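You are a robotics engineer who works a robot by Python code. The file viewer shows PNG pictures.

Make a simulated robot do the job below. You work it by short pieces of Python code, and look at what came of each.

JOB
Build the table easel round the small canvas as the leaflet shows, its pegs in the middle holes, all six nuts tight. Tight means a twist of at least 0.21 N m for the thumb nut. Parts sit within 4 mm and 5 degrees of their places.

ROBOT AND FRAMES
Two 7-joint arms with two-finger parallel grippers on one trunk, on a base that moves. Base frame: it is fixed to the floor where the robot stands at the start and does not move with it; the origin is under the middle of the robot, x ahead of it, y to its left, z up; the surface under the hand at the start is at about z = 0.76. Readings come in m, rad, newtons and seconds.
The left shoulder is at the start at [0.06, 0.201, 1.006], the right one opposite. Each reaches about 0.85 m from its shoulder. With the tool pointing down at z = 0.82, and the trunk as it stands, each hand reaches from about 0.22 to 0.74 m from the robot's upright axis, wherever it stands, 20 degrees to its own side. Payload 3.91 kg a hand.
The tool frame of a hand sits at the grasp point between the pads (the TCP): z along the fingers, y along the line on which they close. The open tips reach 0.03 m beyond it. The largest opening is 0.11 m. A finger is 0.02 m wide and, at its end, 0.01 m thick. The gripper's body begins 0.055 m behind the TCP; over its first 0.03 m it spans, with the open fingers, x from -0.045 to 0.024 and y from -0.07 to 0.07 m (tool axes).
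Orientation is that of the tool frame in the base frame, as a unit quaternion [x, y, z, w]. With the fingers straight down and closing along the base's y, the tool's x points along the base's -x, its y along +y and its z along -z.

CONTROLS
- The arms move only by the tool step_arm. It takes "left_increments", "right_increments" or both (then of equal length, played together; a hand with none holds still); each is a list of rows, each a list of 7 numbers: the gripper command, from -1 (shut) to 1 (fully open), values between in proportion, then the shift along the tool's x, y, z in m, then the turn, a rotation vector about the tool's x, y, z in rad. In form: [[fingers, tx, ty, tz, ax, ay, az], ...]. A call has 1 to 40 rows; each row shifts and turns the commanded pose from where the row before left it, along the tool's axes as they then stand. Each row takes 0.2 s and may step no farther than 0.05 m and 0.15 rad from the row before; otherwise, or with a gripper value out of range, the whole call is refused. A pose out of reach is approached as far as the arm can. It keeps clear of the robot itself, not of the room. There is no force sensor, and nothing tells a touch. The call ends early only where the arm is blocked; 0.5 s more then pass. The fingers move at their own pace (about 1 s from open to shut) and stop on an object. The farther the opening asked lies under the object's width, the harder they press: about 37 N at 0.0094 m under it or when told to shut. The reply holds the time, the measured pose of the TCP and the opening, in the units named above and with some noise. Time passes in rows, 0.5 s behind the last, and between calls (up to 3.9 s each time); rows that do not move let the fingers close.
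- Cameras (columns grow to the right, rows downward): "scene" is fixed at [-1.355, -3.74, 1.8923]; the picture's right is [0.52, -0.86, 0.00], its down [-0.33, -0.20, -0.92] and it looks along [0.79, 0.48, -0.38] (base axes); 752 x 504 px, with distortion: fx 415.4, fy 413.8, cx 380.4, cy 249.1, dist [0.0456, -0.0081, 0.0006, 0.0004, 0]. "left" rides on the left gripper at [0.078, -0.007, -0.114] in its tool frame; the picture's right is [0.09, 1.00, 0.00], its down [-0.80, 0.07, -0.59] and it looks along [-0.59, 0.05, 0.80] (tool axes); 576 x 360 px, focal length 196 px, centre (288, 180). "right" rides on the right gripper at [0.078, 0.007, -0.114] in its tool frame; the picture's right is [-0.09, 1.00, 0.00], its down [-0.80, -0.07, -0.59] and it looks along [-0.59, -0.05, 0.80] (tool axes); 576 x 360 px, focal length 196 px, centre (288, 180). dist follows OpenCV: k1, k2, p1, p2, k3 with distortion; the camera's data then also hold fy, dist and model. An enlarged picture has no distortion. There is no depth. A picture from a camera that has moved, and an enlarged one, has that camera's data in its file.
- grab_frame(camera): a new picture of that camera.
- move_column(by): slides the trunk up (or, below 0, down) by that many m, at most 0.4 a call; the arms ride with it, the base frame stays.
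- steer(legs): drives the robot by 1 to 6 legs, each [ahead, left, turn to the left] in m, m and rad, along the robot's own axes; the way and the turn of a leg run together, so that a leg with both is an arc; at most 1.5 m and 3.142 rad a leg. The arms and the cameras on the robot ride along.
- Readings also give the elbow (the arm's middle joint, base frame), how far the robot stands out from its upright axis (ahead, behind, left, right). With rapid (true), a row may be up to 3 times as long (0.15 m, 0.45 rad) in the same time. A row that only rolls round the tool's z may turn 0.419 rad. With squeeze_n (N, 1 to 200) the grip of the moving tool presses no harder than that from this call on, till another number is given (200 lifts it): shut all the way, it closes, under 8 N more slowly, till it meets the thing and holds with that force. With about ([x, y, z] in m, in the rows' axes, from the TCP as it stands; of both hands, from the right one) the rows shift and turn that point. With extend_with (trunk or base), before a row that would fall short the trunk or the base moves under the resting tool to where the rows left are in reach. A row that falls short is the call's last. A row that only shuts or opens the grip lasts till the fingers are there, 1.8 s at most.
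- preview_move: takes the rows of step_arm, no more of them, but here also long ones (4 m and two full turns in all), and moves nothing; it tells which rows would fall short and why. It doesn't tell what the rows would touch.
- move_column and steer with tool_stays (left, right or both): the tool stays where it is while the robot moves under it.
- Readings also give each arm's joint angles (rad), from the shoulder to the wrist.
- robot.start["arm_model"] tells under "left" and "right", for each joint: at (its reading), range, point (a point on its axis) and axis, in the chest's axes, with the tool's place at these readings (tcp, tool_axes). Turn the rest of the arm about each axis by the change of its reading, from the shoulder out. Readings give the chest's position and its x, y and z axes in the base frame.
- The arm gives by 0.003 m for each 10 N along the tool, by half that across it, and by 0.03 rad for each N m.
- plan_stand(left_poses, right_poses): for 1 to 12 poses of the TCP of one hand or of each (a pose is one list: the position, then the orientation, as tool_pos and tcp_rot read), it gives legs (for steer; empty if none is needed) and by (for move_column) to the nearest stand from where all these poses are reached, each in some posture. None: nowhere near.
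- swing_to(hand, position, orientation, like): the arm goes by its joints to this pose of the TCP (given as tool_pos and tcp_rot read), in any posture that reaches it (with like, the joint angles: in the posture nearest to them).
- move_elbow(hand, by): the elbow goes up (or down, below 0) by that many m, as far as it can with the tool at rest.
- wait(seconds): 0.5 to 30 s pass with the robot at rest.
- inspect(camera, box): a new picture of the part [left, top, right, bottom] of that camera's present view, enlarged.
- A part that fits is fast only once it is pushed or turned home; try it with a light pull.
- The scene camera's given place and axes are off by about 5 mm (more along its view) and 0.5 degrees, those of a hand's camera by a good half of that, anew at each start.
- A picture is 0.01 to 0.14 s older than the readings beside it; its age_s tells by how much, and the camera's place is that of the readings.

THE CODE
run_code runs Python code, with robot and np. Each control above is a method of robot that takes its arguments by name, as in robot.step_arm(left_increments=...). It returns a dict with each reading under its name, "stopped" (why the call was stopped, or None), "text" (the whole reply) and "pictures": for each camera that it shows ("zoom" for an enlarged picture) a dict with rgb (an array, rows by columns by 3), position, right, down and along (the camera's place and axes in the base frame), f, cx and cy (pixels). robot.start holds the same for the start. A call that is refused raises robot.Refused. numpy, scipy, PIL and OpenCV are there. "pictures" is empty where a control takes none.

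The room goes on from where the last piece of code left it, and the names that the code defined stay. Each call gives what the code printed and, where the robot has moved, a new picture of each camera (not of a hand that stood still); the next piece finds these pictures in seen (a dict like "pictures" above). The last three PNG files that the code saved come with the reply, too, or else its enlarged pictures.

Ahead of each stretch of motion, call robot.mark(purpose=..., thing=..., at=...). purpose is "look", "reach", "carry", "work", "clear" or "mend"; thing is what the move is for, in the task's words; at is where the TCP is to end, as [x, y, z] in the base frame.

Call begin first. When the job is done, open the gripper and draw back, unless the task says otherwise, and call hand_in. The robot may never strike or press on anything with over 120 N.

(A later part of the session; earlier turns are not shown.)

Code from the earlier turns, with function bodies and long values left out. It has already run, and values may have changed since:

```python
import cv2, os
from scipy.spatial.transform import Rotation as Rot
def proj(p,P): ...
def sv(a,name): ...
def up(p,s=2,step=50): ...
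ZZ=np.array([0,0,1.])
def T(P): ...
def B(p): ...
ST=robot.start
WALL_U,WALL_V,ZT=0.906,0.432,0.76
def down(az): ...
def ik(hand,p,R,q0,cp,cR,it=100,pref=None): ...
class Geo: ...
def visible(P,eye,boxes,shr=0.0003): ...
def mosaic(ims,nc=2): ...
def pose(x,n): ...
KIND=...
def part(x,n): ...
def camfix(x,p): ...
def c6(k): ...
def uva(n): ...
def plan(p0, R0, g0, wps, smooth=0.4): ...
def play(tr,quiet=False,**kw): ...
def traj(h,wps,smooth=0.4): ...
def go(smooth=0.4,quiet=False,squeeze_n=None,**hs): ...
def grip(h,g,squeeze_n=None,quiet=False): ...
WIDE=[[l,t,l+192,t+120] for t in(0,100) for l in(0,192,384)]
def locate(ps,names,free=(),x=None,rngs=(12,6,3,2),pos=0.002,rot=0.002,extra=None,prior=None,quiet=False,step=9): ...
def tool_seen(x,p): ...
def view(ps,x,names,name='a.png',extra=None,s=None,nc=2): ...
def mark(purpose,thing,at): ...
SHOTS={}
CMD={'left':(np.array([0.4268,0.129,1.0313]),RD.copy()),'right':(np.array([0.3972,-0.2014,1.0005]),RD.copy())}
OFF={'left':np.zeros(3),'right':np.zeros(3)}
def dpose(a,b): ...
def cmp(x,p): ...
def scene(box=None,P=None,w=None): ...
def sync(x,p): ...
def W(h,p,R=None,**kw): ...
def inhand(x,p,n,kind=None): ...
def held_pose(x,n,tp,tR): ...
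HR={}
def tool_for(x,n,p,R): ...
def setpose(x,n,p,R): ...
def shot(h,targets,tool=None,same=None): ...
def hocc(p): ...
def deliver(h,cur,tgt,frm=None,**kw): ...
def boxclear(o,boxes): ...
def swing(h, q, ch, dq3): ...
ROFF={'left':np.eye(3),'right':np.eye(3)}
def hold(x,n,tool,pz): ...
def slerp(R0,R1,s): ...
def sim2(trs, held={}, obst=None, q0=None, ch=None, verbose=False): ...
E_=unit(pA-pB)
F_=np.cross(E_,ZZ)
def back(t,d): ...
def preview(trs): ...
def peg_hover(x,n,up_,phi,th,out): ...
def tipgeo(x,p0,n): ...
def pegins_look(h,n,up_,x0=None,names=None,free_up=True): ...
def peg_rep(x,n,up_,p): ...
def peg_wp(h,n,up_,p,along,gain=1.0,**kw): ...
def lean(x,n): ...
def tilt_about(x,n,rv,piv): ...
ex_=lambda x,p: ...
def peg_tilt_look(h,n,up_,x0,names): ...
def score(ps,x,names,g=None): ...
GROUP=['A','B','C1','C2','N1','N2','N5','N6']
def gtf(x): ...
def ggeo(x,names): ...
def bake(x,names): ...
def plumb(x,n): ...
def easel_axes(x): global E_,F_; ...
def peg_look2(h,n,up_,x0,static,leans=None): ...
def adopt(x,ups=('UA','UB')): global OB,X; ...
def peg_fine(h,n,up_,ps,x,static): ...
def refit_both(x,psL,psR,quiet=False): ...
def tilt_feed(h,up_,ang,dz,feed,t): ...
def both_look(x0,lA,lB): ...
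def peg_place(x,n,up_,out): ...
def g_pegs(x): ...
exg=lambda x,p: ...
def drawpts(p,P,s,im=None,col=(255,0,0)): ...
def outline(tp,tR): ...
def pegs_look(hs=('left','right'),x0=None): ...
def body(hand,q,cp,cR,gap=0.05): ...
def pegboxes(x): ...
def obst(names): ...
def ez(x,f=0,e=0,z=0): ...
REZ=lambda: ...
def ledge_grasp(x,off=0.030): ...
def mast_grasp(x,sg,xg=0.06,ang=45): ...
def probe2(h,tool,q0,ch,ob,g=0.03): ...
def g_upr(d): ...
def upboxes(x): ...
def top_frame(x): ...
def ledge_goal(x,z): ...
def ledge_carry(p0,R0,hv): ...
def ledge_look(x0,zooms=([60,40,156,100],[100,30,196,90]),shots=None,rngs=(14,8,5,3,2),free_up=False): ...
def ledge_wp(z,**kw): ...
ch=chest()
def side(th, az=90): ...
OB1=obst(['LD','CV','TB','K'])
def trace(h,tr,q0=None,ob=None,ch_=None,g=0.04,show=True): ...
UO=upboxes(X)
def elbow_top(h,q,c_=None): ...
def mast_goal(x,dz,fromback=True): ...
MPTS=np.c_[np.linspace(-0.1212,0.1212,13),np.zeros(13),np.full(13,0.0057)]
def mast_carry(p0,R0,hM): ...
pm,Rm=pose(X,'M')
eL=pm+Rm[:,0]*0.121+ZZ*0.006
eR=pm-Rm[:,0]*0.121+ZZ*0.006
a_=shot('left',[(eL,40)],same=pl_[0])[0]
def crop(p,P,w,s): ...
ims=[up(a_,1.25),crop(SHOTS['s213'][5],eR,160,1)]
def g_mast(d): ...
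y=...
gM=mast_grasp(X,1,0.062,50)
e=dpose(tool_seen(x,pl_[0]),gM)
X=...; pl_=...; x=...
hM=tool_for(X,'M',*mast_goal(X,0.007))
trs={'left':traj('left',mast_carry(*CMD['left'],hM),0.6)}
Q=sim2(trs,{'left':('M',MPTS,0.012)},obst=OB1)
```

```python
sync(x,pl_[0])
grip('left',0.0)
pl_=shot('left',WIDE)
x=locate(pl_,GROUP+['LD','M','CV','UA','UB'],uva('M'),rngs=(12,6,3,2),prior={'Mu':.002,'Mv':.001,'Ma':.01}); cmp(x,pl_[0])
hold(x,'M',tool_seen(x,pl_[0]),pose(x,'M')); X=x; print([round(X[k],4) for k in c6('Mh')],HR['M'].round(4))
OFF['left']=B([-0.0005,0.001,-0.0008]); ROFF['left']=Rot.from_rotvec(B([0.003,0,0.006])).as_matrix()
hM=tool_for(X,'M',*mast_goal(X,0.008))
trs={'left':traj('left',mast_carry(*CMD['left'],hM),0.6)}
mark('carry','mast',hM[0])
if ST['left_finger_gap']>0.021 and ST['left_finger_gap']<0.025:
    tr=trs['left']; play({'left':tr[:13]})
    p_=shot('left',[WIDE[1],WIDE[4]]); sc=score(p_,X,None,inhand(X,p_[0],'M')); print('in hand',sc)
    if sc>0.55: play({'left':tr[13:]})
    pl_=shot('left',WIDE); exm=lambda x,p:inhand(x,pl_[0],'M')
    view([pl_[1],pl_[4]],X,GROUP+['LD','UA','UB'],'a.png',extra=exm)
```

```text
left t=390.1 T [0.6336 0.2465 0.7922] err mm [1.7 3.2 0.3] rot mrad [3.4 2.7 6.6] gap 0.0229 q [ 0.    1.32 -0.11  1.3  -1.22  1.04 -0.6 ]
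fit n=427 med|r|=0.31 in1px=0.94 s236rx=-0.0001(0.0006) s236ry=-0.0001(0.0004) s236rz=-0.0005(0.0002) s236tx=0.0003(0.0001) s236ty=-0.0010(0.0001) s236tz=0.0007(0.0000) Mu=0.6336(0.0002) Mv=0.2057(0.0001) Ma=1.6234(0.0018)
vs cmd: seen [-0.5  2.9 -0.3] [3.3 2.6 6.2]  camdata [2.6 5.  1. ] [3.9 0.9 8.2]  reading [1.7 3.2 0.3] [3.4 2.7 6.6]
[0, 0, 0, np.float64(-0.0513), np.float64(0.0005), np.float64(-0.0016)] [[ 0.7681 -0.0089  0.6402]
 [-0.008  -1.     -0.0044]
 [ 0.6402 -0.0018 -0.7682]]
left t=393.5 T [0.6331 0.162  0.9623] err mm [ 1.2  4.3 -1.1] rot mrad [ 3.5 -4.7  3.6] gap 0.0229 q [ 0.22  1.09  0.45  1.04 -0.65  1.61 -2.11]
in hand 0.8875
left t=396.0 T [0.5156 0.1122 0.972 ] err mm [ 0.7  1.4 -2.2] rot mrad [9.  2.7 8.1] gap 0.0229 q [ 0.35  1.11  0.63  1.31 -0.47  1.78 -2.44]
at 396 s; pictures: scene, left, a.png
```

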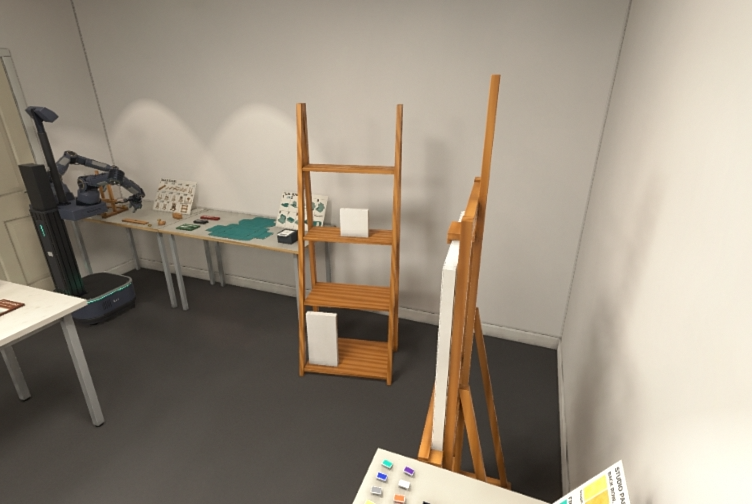

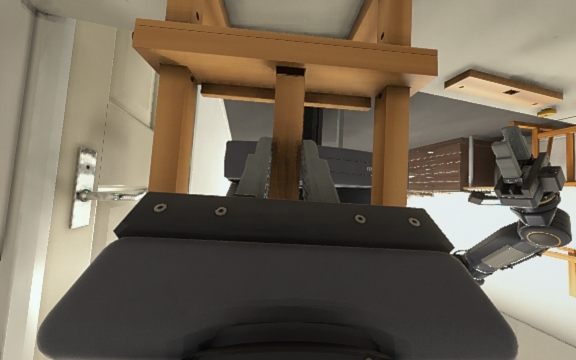

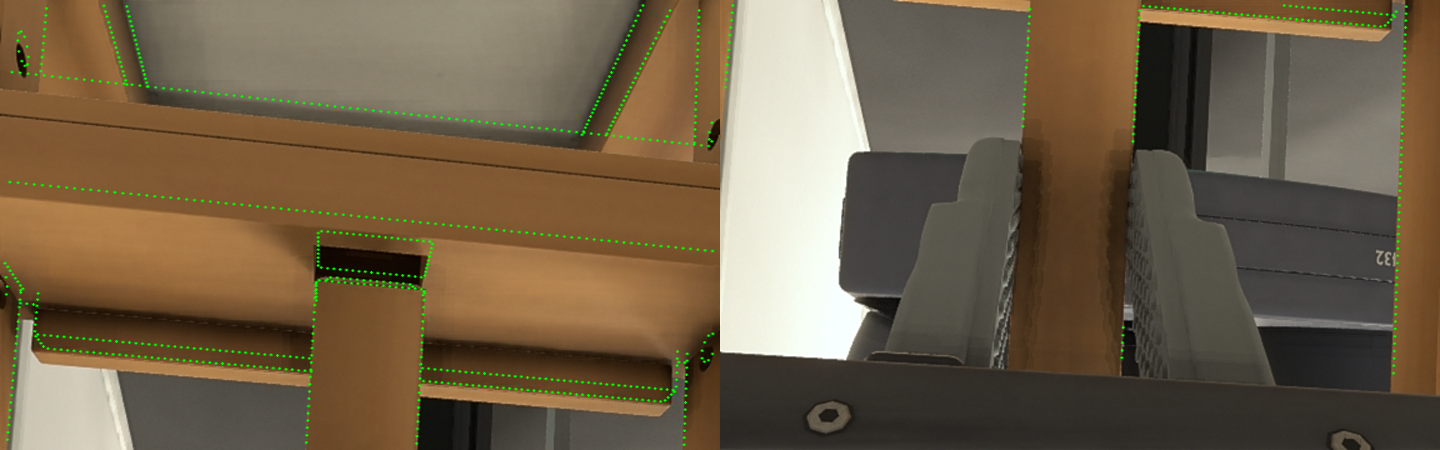

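```python
def mast_look(x0,pl_=None,shift=None):
    pl_=pl_ or shot('left',WIDE); pl2=shot('left',[[244,40,340,100]],same=pl_[0])
    pr_=shot('right',[(ez(X,z=0.90),128),(ez(X,z=1.05),128),WIDE[1],WIDE[2]])
    exm=lambda x,p:inhand(x,pl_[0],'M'); x=dict(x0)
    if shift is not None: x.update(zip(c6(pl_[0]['shot']),[0,0,0]+list(shift)))
    NM=GROUP+['LD','UA','UB']
    x=locate(pl_,NM,[],x=x,extra=lambda x,p:exm(x,p).occ(),rngs=(24,16,8,4,2),pos=0.004,quiet=True)
    x=locate(pr_,NM+['TB'],[],x=x,rngs=(24,16,8,4,2),pos=0.004,quiet=True)
    pri={k:(0.004 if 'hr' in k else 0.0004) for k in c6('Mh')}; pri.update({'LDu':.0005,'LDv':.0005,'LDz':.0004,'LDa':.003,'LDr':.003,'LDp':.003})
    x=locate(pl_+pl2+pr_,NM,list(pri),x=x,extra=exm,prior=pri,rngs=(8,5,3,2))
    view([pl2[0],pl_[1],pr_[0],pr_[1]],x,NM,'a.png',extra=exm); cmp(x,pl_[0]); cmp(x,pr_[0])
    cur=held_pose(x,'M',*tool_seen(x,pl_[0])); g=mast_goal(x,0)
    loc=np.array([np.sign(-g[1][2,0])*x['mL']/2,0,x['mH']/2]); d=(cur[0]+cur[1]@loc)-(g[0]+g[1]@loc)
    print('mast tip fwd %.1f left %.1f up %.1f'%(d@F_*1e3,d@E_*1e3,d[2]*1e3),'rot',dpose(cur,g)[1])
    return pl_,x,cur,d
pl_,x,cur,d=mast_look(X,pl_,shift=-0.002*ZZ)
```

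```text
fit n=3038 med|r|=0.37 in1px=0.87 s238rx=0.0006(0.0003) s238ry=0.0007(0.0005) s238rz=-0.0012(0.0007) s238tx=0.0008(0.0001) s238ty=-0.0003(0.0001) s238tz=-0.0027(0.0001) s240rx=0.0027(0.0004) s240ry=0.0002(0.0003) s240rz=-0.0009(0.0003) s240tx=0.0029(0.0002) s240ty=0.0040(0.0002) s240tz=-0.0026(0.0003) Mhrx=0.0015(0.0014) Mhry=-0.0002(0.0009) Mhrz=0.0006(0.0012) Mhtx=-0.0513(0.0001) Mhty=0.0006(0.0001) Mhtz=-0.0016(0.0001) LDu=0.4722(0.0001) LDv=0.1049(0.0001) LDz=0.8608(0.0001) LDa=-1.3992(0.0006) LDr=-0.0133(0.0010) LDp=0.0024(0.0004)
vs cmd: seen [ 0.2  0.7 -3.4] [9.7 3.3 6.9]  camdata [ 3.   0.5 -0.4] [7.6 4.  6.8]  reading [ 0.7  1.4 -2.2] [9.  2.7 8.1]
vs cmd: seen [ 0.3  4.8 -2.3] [-1.1  0.6  4.8]  camdata [-0.4  0.2  1.4] [-2.6  2.7  3.5]  reading [-0.3 -0.3  2.5] [-3.9  0.9  5.6]
mast tip fwd 0.5 left -0.3 up 5.0 rot [7.2 3.6 2.1]
at 396 s; pictures: a.png
```

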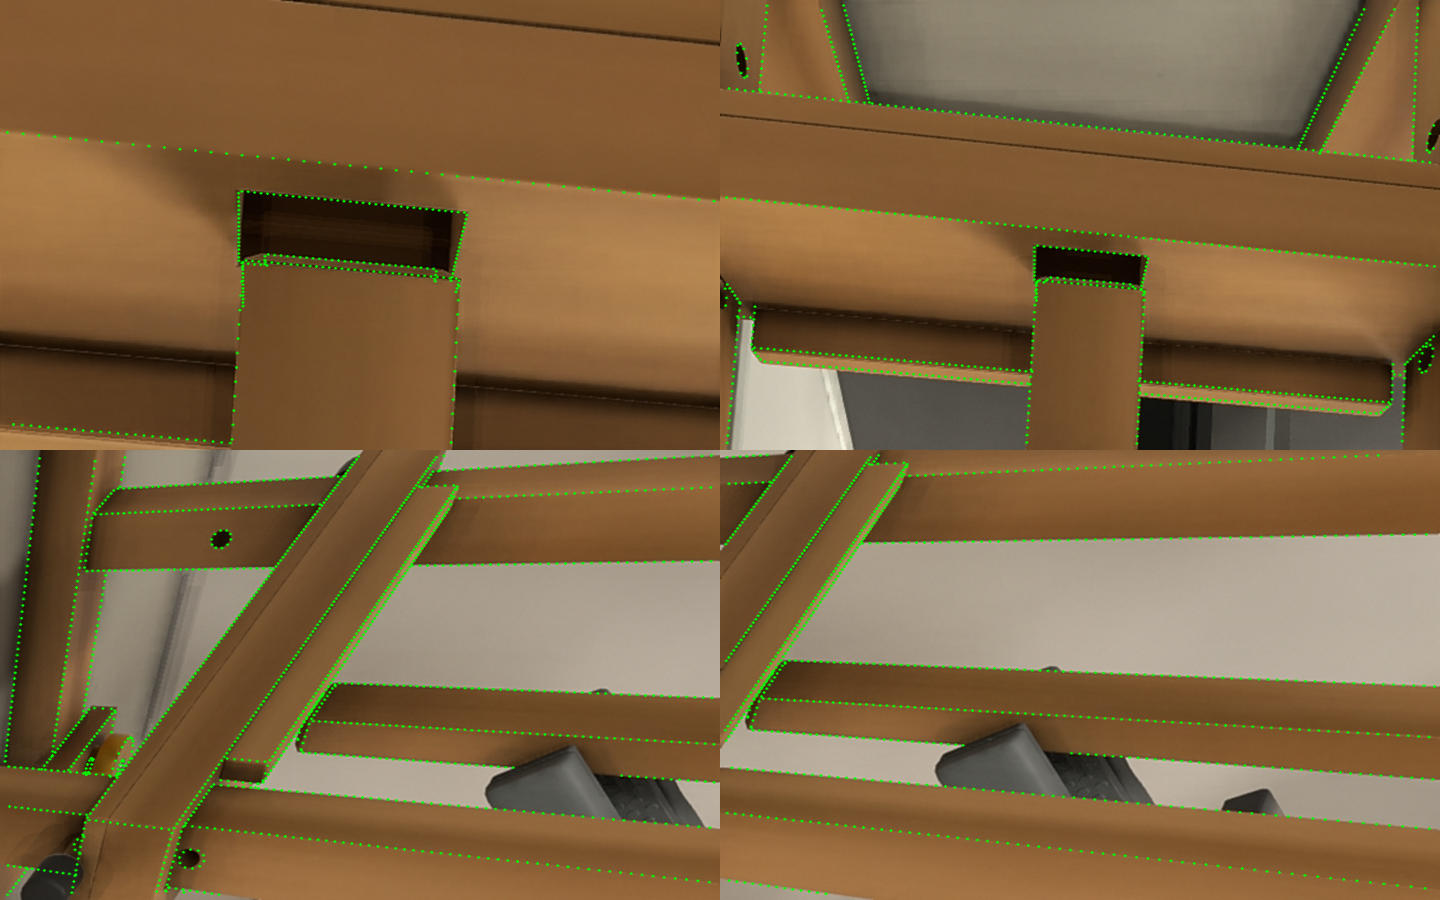

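```python
X=x; sync(x,pl_[0])
g=mast_goal(X,0.002); w1=deliver('left',cur,(g[0],slerp(cur[1],g[1],0.7)),t=0.5)
w1['p']=w1['p']; tipw=lambda dz,**kw:dict(p=w1['p']+(dz-0.002)*ZZ,**kw)
# keep the tip, not the middle, on the socket's centre
Qr=w1['R']@CMD['left'][1].T; loc=np.array([np.sign(-g[1][2,0])*X['mL']/2,0,X['mH']/2]); tip=cur[0]+cur[1]@loc
w1['p']=(g[0]+g[1]@loc)+Qr@(CMD['left'][0]-tip)
mark('carry','mast',tipw(-0.017)['p'])
go(smooth=0.3,left=[w1,tipw(-0.004,v=0.02),tipw(-0.0168,v=0.03)])
pl_,x,cur,d=mast_look(X)
```

```text
left t=397.8 T [0.5146 0.1134 0.9516] err mm [ 0.4  2.  -0.8] rot mrad [5.  5.3 9.3] gap 0.0229 q [ 0.36  1.14  0.61  1.31 -0.5   1.75 -2.46]
fit n=3037 med|r|=0.34 in1px=0.89 s241rx=0.0021(0.0003) s241ry=-0.0006(0.0005) s241rz=-0.0018(0.0006) s241tx=-0.0006(0.0001) s241ty=0.0004(0.0001) s241tz=0.0007(0.0001) s243rx=0.0020(0.0003) s243ry=0.0004(0.0002) s243rz=-0.0017(0.0003) s243tx=0.0024(0.0002) s243ty=0.0034(0.0002) s243tz=-0.0019(0.0002) Mhrx=0.0019(0.0016) Mhry=0.0006(0.0010) Mhrz=0.0014(0.0014) Mhtx=-0.0514(0.0002) Mhty=0.0005(0.0001) Mhtz=-0.0015(0.0001) LDu=0.4717(0.0001) LDv=0.1047(0.0001) LDz=0.8611(0.0001) LDa=-1.4000(0.0006) LDr=-0.0217(0.0010) LDp=0.0022(0.0003)
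vs cmd: seen [-0.3  1.5 -2.9] [7.  4.2 7.5]  camdata [2.6 3.2 0.6] [6.5 3.9 9.8]  reading [ 0.4  2.  -0.8] [5.  5.3 9.3]
vs cmd: seen [-0.3  4.1 -1.6] [-1.8  0.9  4. ]  camdata [-0.4  0.2  1.4] [-2.6  2.7  3.5]  reading [-0.3 -0.3  2.5] [-3.9  0.9  5.6]
mast tip fwd -0.2 left 0.7 up -16.3 rot [-0.8  1.2  1.2]
at 398 s; pictures: scene, left, a.png
```

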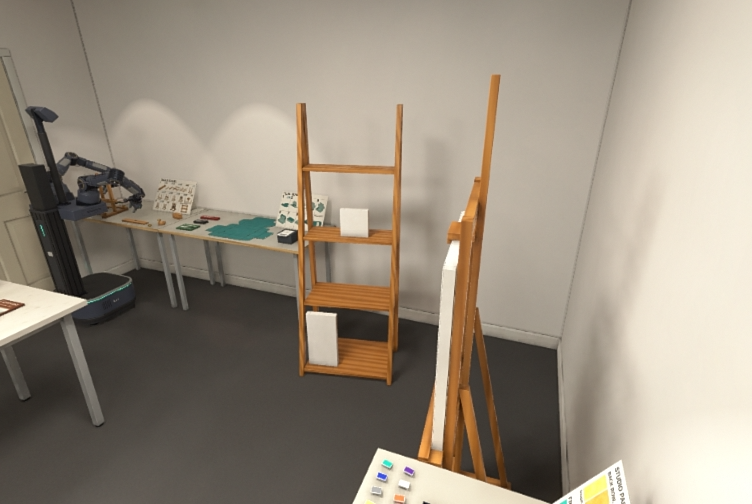

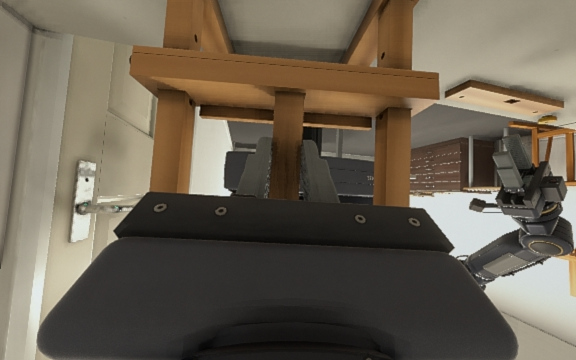

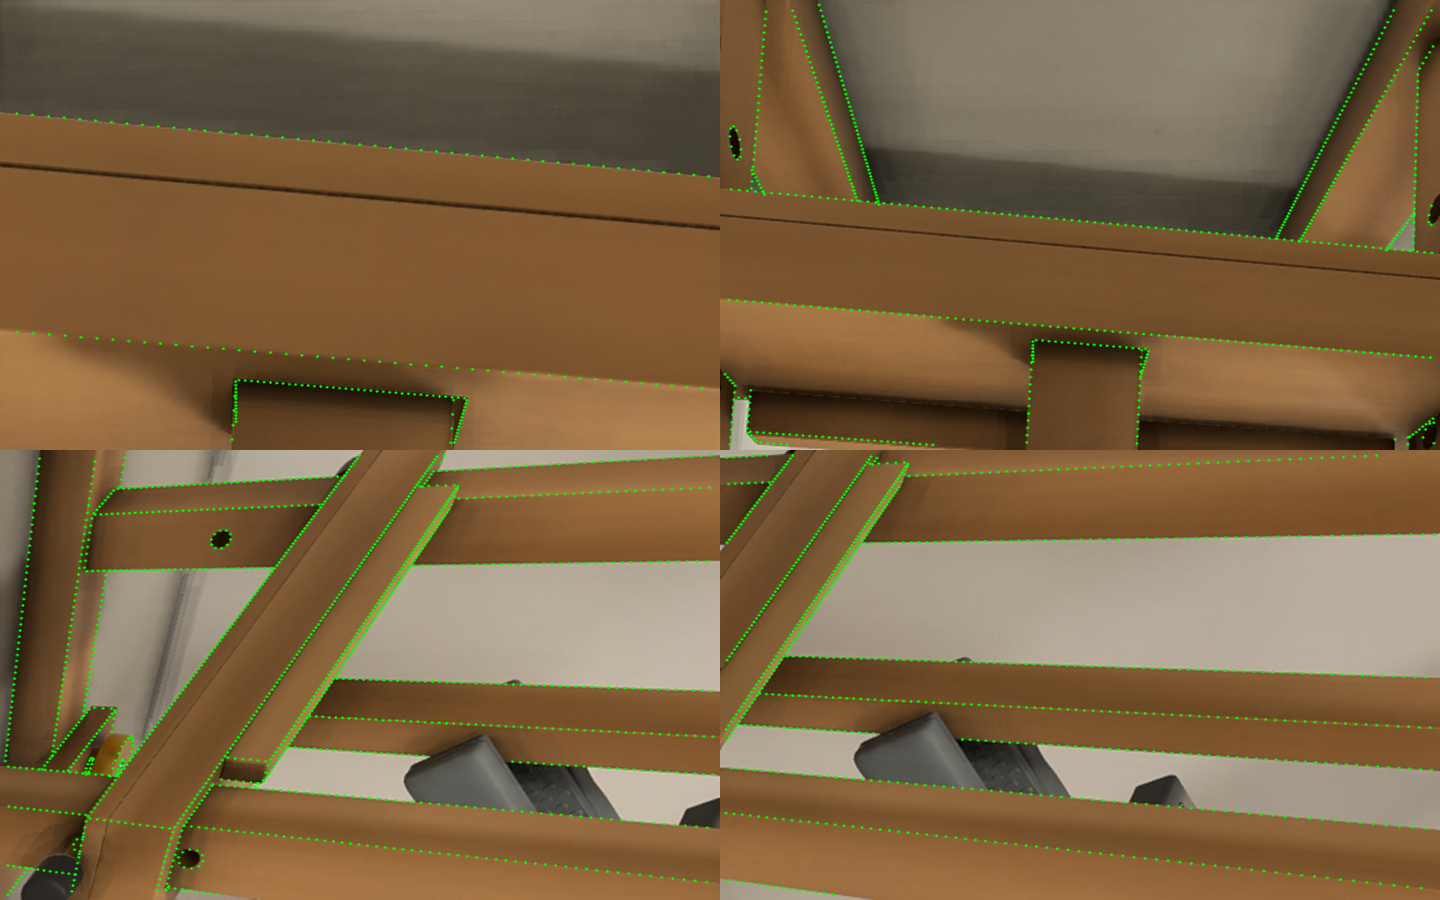

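```python
X=x; sync(x,pl_[0])
go(smooth=0.2,left=[dict(p=CMD['left'][0]-0.0016*ZZ-0.0005*E_,t=0.3)])
mark('clear','mast',CMD['left'][0]-0.05*CMD['left'][1][:,2])
grip('left',0.04)
setpose(X,'M',*mast_goal(X,-0.0175))
def mast_state(x,n='M'):
    p,R=pose(x,n); a=R[:,0]*np.sign(R[2,0]); c=p+R[:,2]*x['mH']/2; top=c+a*x['mL']/2; bot=c-a*x['mL']/2
    o=ez(x,f=x['mO']); f=lambda P:np.round([(P-o)@F_*1e3,(P-o)@E_*1e3,P[2]*1e3],1)
    return 'mast lean fwd %.1f left %.1f; bottom %s top %s'%(a@F_*1e3,a@E_*1e3,f(bot),f(top))
pl_=shot('left',WIDE); pr_=shot('right',[(ez(X,z=0.90),128),(ez(X,z=1.05),128),WIDE[1],WIDE[2]])
NM=GROUP+['LD','UA','UB']
x=locate(pl_+pr_,NM+['TB'],[],extra=lambda x,p:part(x,'M').occ(),rngs=(24,16,8,4,2),pos=0.004,quiet=True)
view([pl_[1],pl_[4],pr_[0],pr_[1]],x,NM+['M'],'a.png')
```

```text
left t=398.6 T [0.5149 0.1142 0.9499] err mm [ 0.7  3.3 -0.9] rot mrad [5.  5.3 9.3] gap 0.0229 q [ 0.36  1.15  0.61  1.31 -0.5   1.75 -2.46]
left t=399.6 T [0.515  0.113  0.9493] err mm [ 0.8  2.1 -1.5] rot mrad [6.8 5.2 8.5] gap 0.0397 q [ 0.36  1.15  0.61  1.31 -0.5   1.75 -2.46]
at 400 s; pictures: scene, left, a.png
```

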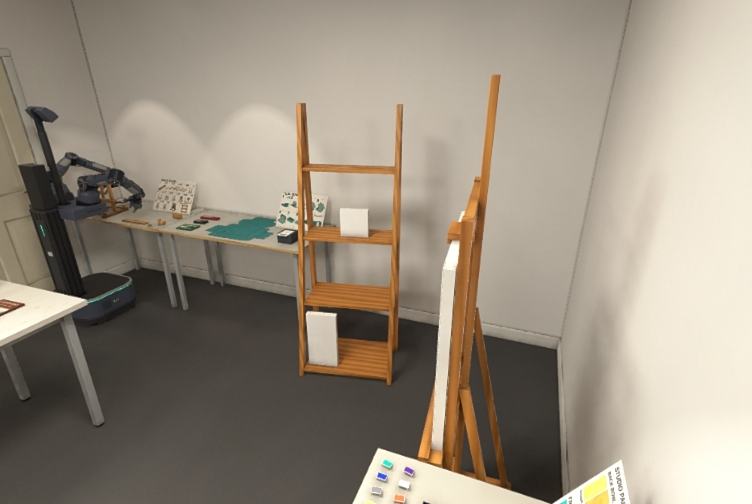

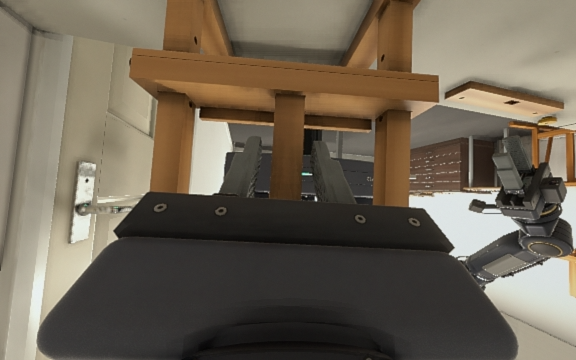

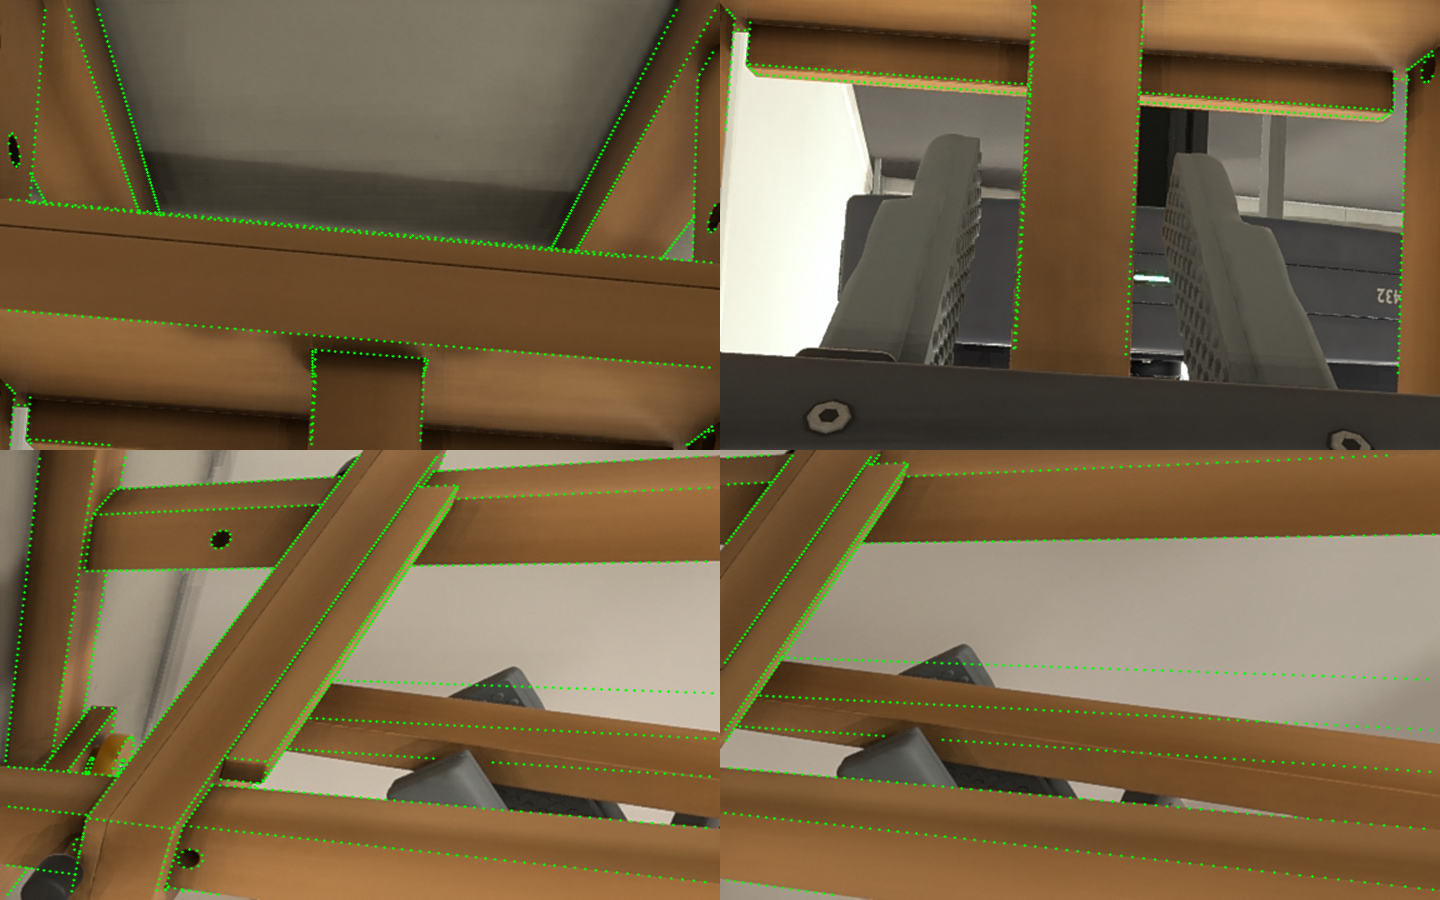

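```python
y=dict(x); tilt_about(y,'M',0.095*E_,pose(X,'LD')[0]+X['mO']*F_+0.015*ZZ)
pri={'Mu':.003,'Mv':.002,'Mz':.0005,'Ma':.03,'Mr':.03,'Mp':.03,'LDr':.005}
y=locate(pl_+pr_,NM+['M'],list(pri),x=y,prior=pri,rngs=(20,12,8,4,2))
view([pl_[1],pl_[4],pr_[0],pr_[1]],y,NM+['M'],'a.png'); print(mast_state(y)); X=y
sv(up(scene(P=ez(X,z=1.02),w=64),1.5),'b.png')
```

```text
fit n=3011 med|r|=0.35 in1px=0.89 s244rx=-0.0005(0.0003) s244ry=0.0025(0.0005) s244rz=-0.0002(0.0005) s244tx=0.0004(0.0001) s244ty=0.0006(0.0001) s244tz=-0.0011(0.0001) s245rx=0.0015(0.0003) s245ry=0.0001(0.0002) s245rz=-0.0019(0.0002) s245tx=0.0021(0.0001) s245ty=0.0030(0.0002) s245tz=-0.0014(0.0002) Mu=0.4943(0.0001) Mv=0.1088(0.0001) Mz=0.9888(0.0002) Ma=0.1620(0.0032) Mr=0.0022(0.0024) Mp=1.6756(0.0011) LDr=-0.0313(0.0011)
mast lean fwd 104.6 left -2.2; bottom [ -0.5   0.2 866.7] top [  25.    -0.4 1109.7]
at 400 s; pictures: a.png, b.png
```

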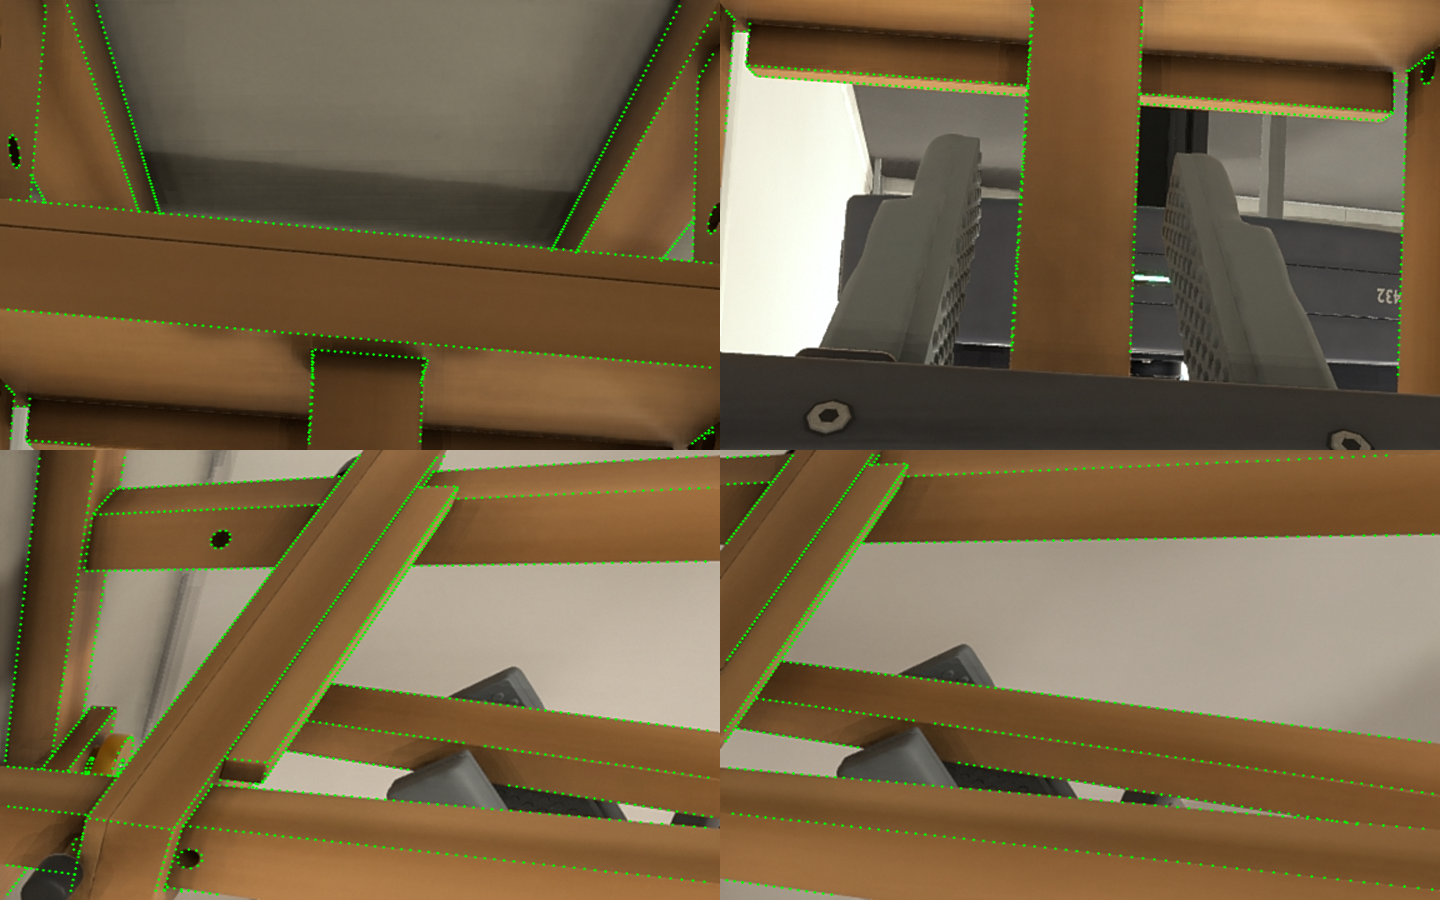

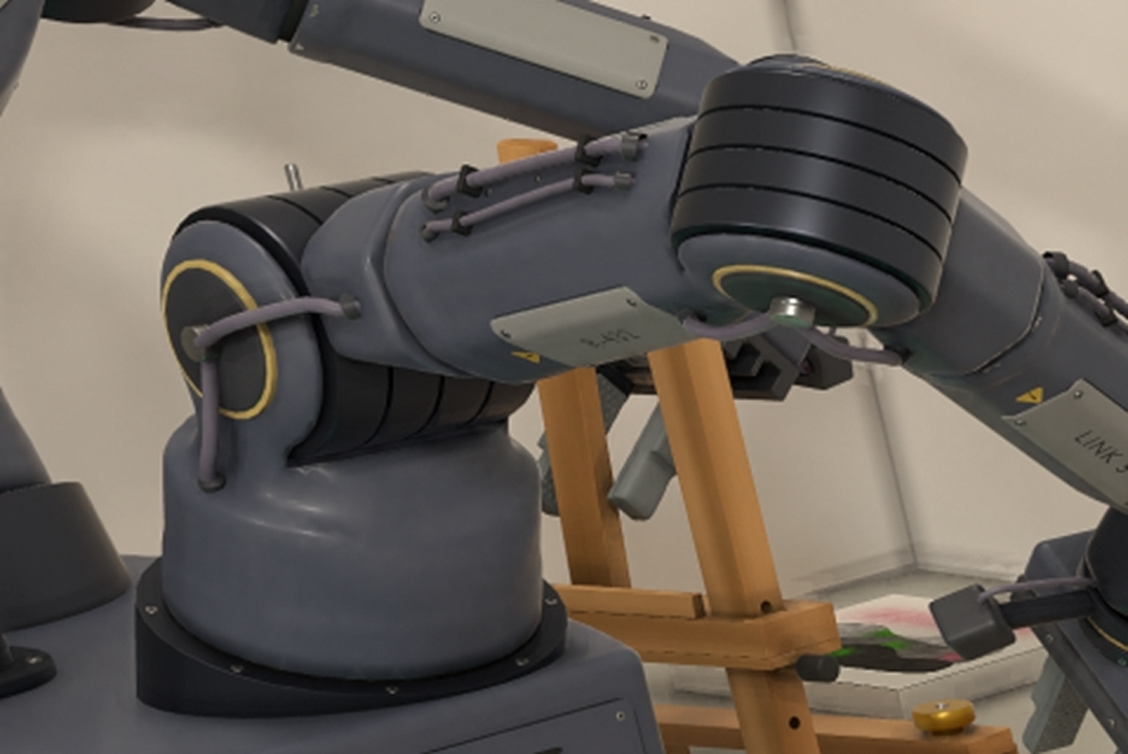

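```python
from scipy.interpolate import CubicSpline, PchipInterpolator
def rect2(c,a,hx,hy): 
    R=np.array([[np.cos(a),-np.sin(a)],[np.sin(a),np.cos(a)]]); return np.array(c)+np.array([[hx,hy],[-hx,hy],[-hx,-hy],[hx,-hy]])@R.T
def polyd(P,Q):
    def one(P,Q):
        d=9
        for i in range(len(Q)):
            a,b=Q[i],Q[(i+1)%len(Q)]; t=np.clip((P-a)@(b-a)/((b-a)@(b-a)),0,1); d=min(d,np.linalg.norm(P-a-t[:,None]*(b-a),axis=1).min())
        return d
    sep=False
    for S_ in(P,Q):
        for i in range(4):
            n=S_[(i+1)%4]-S_[i]; n=np.array([-n[1],n[0]])
            if (P@n).max()<(Q@n).min() or (Q@n).max()<(P@n).min(): sep=True
    d=min(one(P,Q),one(Q,P)); return d if sep else -d
def foot2(x,n):
    c,R,h=part(x,n).box[0]; r=T(R[:,0]); return rect2(T(c)[:2],np.arctan2(r[1],r[0]),h[0],h[1])
POLY={n:foot2(X,n) for n in('A','B','C1','C2','TB')}; POLY['leaflet']=rect2((0.80,-0.395),0,0.105,0.21)
def cvclear(u,v,a): 
    P=rect2((u,v),a,X['vW']/2,X['vH']/2); return min((round(polyd(P,Q),3),n) for n,Q in POLY.items())
A0=X['CVa']
KEY=np.array([[X['CVu'],X['CVv'],0],[0.745,0.17,-8],[0.735,0.06,-28],[0.70,-0.035,-52],[0.635,-0.098,-78],[0.54,-0.122,-95],[0.44,-0.122,-102],[0.338,-0.118,-108]])
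def cvpath(KEY,n=60):
    s=np.r_[0,np.cumsum(np.linalg.norm(np.diff(KEY[:,:2],axis=0),axis=1))]; f=CubicSpline(s,KEY,bc_type='natural'); return f(np.linspace(0,s[-1],n)),s[-1]
CP,Lp=cvpath(KEY,30); print(Lp,[cvclear(u,v,A0+np.radians(a)) for u,v,a in CP])
img=np.full((900,1100,3),255,np.uint8); px=lambda P:np.int32(np.c_[(0.45-P[:,1])*1000,(0.95-P[:,0])*1000+100])
for n,Q_ in POLY.items(): cv2.polylines(img,[px(Q_)],True,(150,80,0),2)
cv2.polylines(img,[px(np.array([[0.313,0.431],[0.904,0.431],[0.904,-0.657],[0.313,-0.657]]))],True,(0,0,0),1)
for u,v,a in CP[::2].tolist()+[CP[-1]]:
    P=rect2((u,v),A0+np.radians(a),X['vW']/2,X['vH']/2); cv2.polylines(img,[px(P)],True,(0,0,255),1); cv2.line(img,*map(tuple,px(P[:2]).tolist()),(255,0,0),2)
sv(img,'a.png')
ZC=ZT+X['vT']
def press_tool(u,v,a,loc,az0,tilt=0,dz=0):
    # loc: press point in canvas axes (x along width, y toward the sky); az0: camera azimuth with the canvas unturned
    ang=A0+np.radians(a); c=B([u+np.cos(ang)*loc[0]-np.sin(ang)*loc[1],v+np.sin(ang)*loc[0]+np.cos(ang)*loc[1],ZC+dz])
    R=down(az0+a); R=R@Rot.from_rotvec([0,-np.radians(tilt),0]).as_matrix()
    piv=np.array([0.007*np.sign(tilt),0,0.031]); return c+down(az0+a)[:,0]*piv[0]-R@piv,R
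def mastbox(x): return part(x,'M').box[:1]
OBD=upboxes(X)+mastbox(X)+pegboxes(X)+part(X,'LD').box
for loc,az0 in(((0,-0.02),170),((0,-0.02),150),((-0.005,-0.005),135),((0,0),150)):
    tr=[(*press_tool(u,v,a,loc,az0),0.09) for u,v,a in CP]
    q,e=ik('left',*tr[0][:2],np.array([0.1,1.3,0,1.2,0,0.7,0]),*ch)
    for sw in(0,-0.3,0.3):
        qq=swing('left',q,ch,sw); qq=qq[0] if isinstance(qq,tuple) else qq
        qs=trace('left',tr,q0=qq,ob=OBD)
```

```text
0.6844879900378901 [(np.float64(0.094), 'C2'), (np.float64(0.087), 'C2'), (np.float64(0.08), 'C2'), (np.float64(0.073), 'C2'), (np.float64(0.065), 'B'), (np.float64(0.05), 'B'), (np.float64(0.038), 'B'), (np.float64(0.029), 'B'), (np.float64(0.019), 'B'), (np.float64(0.011), 'B'), (np.float64(0.011), 'B'), (np.float64(0.013), 'B'), (np.float64(0.015), 'C2'), (np.float64(0.018), 'C2'), (np.float64(0.022), 'C2'), (np.float64(0.027), 'C2'), (np.float64(0.032), 'leaflet'), (np.float64(0.021), 'leaflet'), (np.float64(0.012), 'leaflet'), (np.float64(0.037), 'leaflet'), (np.float64(0.04), 'B'), (np.float64(0.042), 'B'), (np.float64(0.027), 'C1'), (np.float64(0.01), 'C1'), (np.float64(0.004), 'C1'), (np.float64(0.001), 'C1'), (np.float64(0.004), 'C1'), (np.float64(0.008), 'C1'), (np.float64(0.013), 'C1'), (np.float64(0.013), 'TB')]
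left 30 e 0.0000 dq 0.08 wall 0.117 wrist/left@0 obst -0.005 cam/2@24 q [-0.94  1.25 -0.14  2.06 -0.71  0.13 -0.46] q4max 2.06 |q7|max 0.83 q2min 1.24 [ 0.33 -0.07  1.32]
left 30 e 0.0000 dq 0.08 wall 0.118 wrist/left@0 obst -0.005 cam/2@24 q [-1.    1.26 -0.2   2.06 -0.23  0.11 -0.91] q4max 2.06 |q7|max 1.08 q2min 1.25 [ 0.31 -0.08  1.32]
left 30 e 0.0000 dq 0.11 wall 0.092 elbow/left@0 obst -0.015 fore/3@21 q [-0.75  1.25  0.05  2.06 -1.3   0.31  0.03] q4max 2.06 |q7|max 0.65 q2min 1.24 [ 0.37 -0.03  1.32]
left 30 e 0.0000 dq 0.09 wall 0.115 elbow/left@0 obst -0.002 fore/3@20 q [-0.91  1.25 -0.11  2.06 -0.87  0.15 -0.67] q4max 2.06 |q7|max 1.12 q2min 1.23 [ 0.33 -0.07  1.32]
left 30 e 0.0000 dq 0.08 wall 0.116 cam/left@0 obst 0.010 cam/2@26 q [-0.99  1.26 -0.18  2.06 -0.36  0.11 -1.14] q4max 2.06 |q7|max 1.35 q2min 1.25 [ 0.31 -0.08  1.32]
left 30 e 0.0000 dq 0.12 wall 0.084 elbow/left@0 obst -0.021 fore/3@21 q [-0.62  1.26  0.17  2.06 -1.44  0.44 -0.24] q4max 2.06 |q7|max 0.97 q2min 1.25 [ 0.4  -0.01  1.31]
left 30 e 0.0000 dq 0.09 wall 0.094 cam/left@0 obst 0.004 fore/4@10 q [-0.89  1.26 -0.05  2.02 -0.92  0.22 -0.88] q4max 2.02 |q7|max 1.36 q2min 1.25 [ 0.34 -0.06  1.32]
left 30 e 0.0000 dq 0.08 wall 0.094 cam/left@0 obst 0.009 fore/4@9 q [-0.99  1.27 -0.15  2.02 -0.42  0.15 -1.32] q4max 2.02 |q7|max 1.57 q2min 1.26 [ 0.31 -0.08  1.32]
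left 30 e 0.0000 dq 0.10 wall 0.086 elbow/left@0 obst -0.012 fore/3@22 q [-0.57  1.29  0.26  2.02 -1.43  0.53 -0.53] q4max 2.02 |q7|max 1.22 q2min 1.29 [0.41 0.   1.3 ]
left 30 e 0.0000 dq 0.09 wall 0.106 hous/back@5 obst 0.005 fore/4@10 q [-0.94  1.26 -0.08  2.02 -0.81  0.19 -0.69] q4max 2.02 |q7|max 1.12 q2min 1.25 [ 0.33 -0.07  1.32]
left 30 e 0.0000 dq 0.09 wall 0.106 hous/back@5 obst 0.008 fore/4@8 q [-1.02  1.27 -0.16  2.02 -0.33  0.15 -1.13] q4max 2.02 |q7|max 1.34 q2min 1.27 [ 0.3  -0.09  1.32]
left 30 e 0.0000 dq 0.10 wall 0.097 elbow/left@0 obst -0.006 fore/3@20 q [-0.69  1.27  0.16  2.02 -1.33  0.42 -0.28] q4max 2.02 |q7|max 0.98 q2min 1.27 [ 0.39 -0.03  1.31]
at 400 s; pictures: a.png
```

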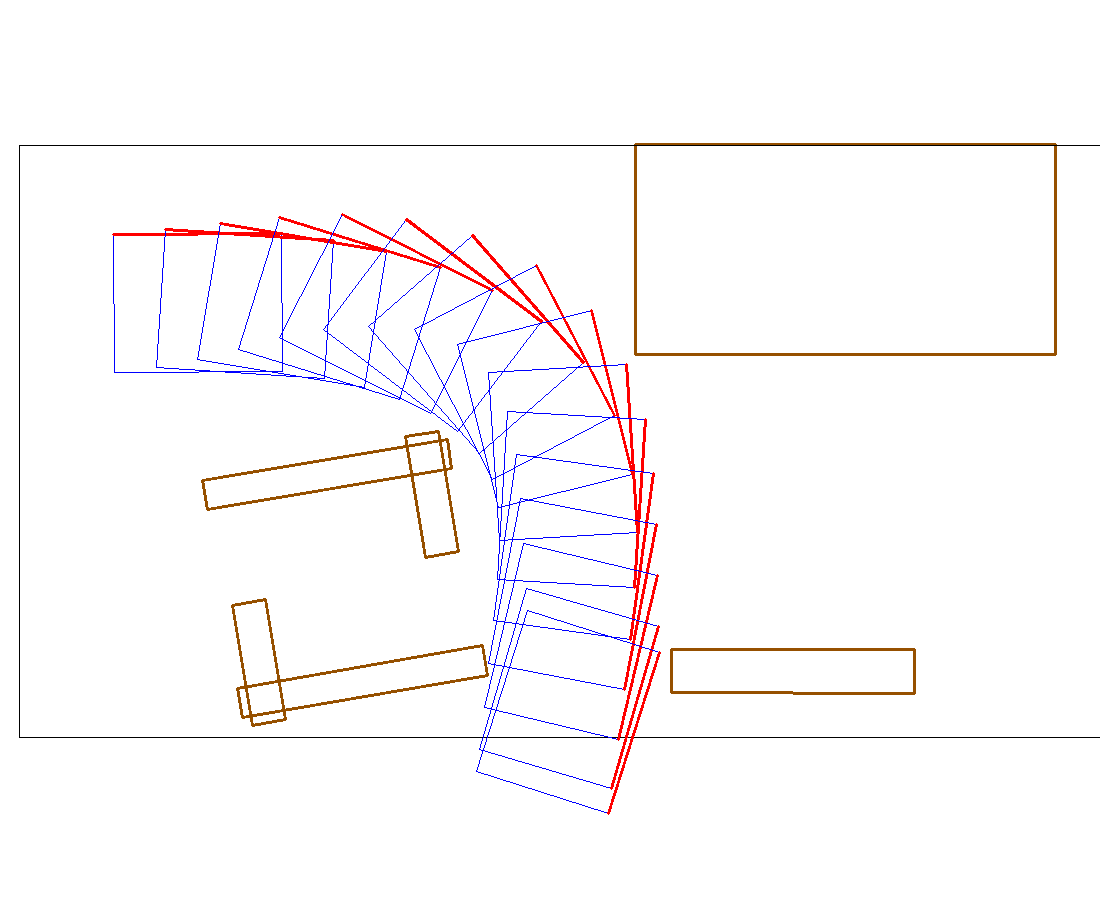

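```python
import inspect as _ins
r=robot.grab_frame(camera='scene')
from PIL import Image
Image.fromarray(r['pictures']['scene']['rgb']).save('a.png')
print(r['text'][:1500])
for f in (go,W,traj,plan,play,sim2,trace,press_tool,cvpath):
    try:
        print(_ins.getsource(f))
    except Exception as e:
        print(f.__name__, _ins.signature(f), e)
```

```text
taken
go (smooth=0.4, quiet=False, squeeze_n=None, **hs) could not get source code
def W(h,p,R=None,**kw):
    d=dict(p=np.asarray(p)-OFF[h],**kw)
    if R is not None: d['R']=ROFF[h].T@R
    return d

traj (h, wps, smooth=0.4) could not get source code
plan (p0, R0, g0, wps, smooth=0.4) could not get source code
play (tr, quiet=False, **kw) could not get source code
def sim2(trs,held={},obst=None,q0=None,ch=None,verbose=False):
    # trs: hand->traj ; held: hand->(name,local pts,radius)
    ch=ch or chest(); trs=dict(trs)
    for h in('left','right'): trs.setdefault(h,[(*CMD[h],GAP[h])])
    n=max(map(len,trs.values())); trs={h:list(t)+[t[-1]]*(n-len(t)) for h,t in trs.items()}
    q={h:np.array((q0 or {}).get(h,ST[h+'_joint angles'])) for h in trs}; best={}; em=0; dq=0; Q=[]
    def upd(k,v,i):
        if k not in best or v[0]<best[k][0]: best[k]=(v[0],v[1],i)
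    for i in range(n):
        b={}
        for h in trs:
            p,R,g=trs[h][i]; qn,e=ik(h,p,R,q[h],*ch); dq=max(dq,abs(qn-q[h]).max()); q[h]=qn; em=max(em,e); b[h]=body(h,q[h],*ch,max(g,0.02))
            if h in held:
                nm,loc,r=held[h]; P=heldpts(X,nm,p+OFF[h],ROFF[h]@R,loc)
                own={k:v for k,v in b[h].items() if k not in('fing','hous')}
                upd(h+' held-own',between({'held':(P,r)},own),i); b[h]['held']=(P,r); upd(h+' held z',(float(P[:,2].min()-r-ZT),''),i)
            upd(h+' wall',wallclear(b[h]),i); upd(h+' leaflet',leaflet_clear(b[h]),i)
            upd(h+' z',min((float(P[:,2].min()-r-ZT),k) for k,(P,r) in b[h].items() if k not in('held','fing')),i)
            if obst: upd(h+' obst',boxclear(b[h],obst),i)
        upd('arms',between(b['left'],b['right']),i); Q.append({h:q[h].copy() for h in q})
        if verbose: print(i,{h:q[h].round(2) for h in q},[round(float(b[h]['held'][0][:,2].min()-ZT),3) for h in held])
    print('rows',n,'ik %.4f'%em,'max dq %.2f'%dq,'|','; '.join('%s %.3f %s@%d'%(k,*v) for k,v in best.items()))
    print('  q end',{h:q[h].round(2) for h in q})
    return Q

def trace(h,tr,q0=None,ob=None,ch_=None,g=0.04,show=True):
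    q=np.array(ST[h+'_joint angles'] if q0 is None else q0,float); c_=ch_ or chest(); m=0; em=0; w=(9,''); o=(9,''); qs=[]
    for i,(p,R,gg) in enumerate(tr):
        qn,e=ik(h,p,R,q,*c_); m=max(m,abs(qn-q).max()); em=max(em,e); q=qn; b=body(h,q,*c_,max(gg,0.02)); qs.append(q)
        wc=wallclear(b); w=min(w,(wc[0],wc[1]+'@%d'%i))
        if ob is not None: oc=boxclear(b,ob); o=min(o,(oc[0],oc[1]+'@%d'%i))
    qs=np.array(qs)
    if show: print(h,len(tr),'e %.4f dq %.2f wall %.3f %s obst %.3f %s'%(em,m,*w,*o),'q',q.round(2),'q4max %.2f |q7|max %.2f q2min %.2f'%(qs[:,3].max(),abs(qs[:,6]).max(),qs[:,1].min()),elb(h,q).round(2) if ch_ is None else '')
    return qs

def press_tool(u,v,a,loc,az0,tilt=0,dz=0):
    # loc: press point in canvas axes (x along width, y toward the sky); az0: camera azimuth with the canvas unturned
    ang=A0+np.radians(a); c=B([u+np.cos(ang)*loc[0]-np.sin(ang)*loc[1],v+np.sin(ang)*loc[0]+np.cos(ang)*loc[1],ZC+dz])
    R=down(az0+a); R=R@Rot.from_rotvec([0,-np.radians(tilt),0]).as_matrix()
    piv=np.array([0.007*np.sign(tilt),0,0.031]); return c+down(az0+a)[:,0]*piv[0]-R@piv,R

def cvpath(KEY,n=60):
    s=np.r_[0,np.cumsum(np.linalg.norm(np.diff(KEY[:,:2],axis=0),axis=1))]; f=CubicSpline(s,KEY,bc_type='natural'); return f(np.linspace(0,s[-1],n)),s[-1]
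at 400 s; pictures: a.png
```

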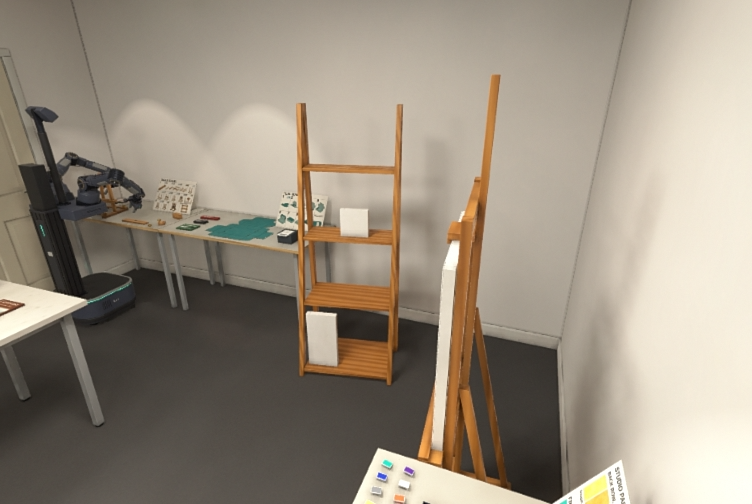

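```python
r=robot.inspect(camera='scene',box=[60,140,210,240]); Image.fromarray(r['pictures']['zoom']['rgb']).save('a.png')
r=robot.grab_frame(camera='left'); im1=r['pictures']['left']['rgb']
r=robot.grab_frame(camera='right'); im2=r['pictures']['right']['rgb']
Image.fromarray(np.vstack([im1,im2])).resize((1152,1440)).save('b.png')
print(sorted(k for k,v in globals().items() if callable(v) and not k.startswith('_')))
import os; print(os.getcwd(), sorted(os.listdir('.'))[:200])
```

```text
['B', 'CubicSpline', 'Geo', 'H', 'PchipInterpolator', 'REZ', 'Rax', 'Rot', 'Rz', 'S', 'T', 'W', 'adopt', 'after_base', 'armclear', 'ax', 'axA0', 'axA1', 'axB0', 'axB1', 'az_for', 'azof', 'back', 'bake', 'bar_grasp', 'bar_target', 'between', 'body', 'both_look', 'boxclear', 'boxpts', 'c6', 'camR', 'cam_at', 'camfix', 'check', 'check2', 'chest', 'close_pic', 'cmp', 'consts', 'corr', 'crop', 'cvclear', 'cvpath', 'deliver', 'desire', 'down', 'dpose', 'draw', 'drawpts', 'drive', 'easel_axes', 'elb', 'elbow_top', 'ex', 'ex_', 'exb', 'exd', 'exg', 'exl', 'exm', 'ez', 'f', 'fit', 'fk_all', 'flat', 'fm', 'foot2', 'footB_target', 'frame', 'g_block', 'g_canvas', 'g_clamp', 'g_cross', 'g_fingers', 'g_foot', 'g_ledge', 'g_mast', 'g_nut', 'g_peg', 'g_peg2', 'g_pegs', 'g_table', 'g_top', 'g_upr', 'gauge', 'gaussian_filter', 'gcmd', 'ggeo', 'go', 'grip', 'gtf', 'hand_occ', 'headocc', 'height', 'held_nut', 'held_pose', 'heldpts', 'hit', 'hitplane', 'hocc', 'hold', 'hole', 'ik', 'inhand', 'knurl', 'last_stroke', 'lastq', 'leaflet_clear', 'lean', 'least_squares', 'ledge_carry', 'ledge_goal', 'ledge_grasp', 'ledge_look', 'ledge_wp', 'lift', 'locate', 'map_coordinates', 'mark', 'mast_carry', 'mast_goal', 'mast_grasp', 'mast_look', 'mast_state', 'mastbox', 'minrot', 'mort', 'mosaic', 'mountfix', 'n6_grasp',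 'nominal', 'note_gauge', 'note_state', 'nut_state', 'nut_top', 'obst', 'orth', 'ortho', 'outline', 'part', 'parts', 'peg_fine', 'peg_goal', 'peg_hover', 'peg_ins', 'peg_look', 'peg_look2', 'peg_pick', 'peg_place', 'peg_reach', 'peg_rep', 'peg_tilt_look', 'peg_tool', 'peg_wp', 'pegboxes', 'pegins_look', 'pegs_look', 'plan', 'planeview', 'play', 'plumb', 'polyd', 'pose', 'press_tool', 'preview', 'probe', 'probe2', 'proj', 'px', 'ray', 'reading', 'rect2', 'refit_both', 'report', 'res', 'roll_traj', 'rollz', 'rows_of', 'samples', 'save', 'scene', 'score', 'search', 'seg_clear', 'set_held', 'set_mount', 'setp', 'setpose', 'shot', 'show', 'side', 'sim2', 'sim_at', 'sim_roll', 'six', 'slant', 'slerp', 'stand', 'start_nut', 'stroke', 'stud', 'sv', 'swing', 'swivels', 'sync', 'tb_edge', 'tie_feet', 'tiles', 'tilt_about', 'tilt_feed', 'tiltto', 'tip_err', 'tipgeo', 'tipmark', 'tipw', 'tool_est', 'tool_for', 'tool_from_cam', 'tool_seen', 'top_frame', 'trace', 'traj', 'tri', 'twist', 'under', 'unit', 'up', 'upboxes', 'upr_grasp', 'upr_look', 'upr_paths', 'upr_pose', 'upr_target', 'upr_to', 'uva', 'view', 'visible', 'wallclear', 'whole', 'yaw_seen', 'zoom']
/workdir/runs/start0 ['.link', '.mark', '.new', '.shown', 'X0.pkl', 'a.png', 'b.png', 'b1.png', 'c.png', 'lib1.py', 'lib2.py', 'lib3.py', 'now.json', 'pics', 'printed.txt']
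at 400 s; pictures: a.png, b.png
```

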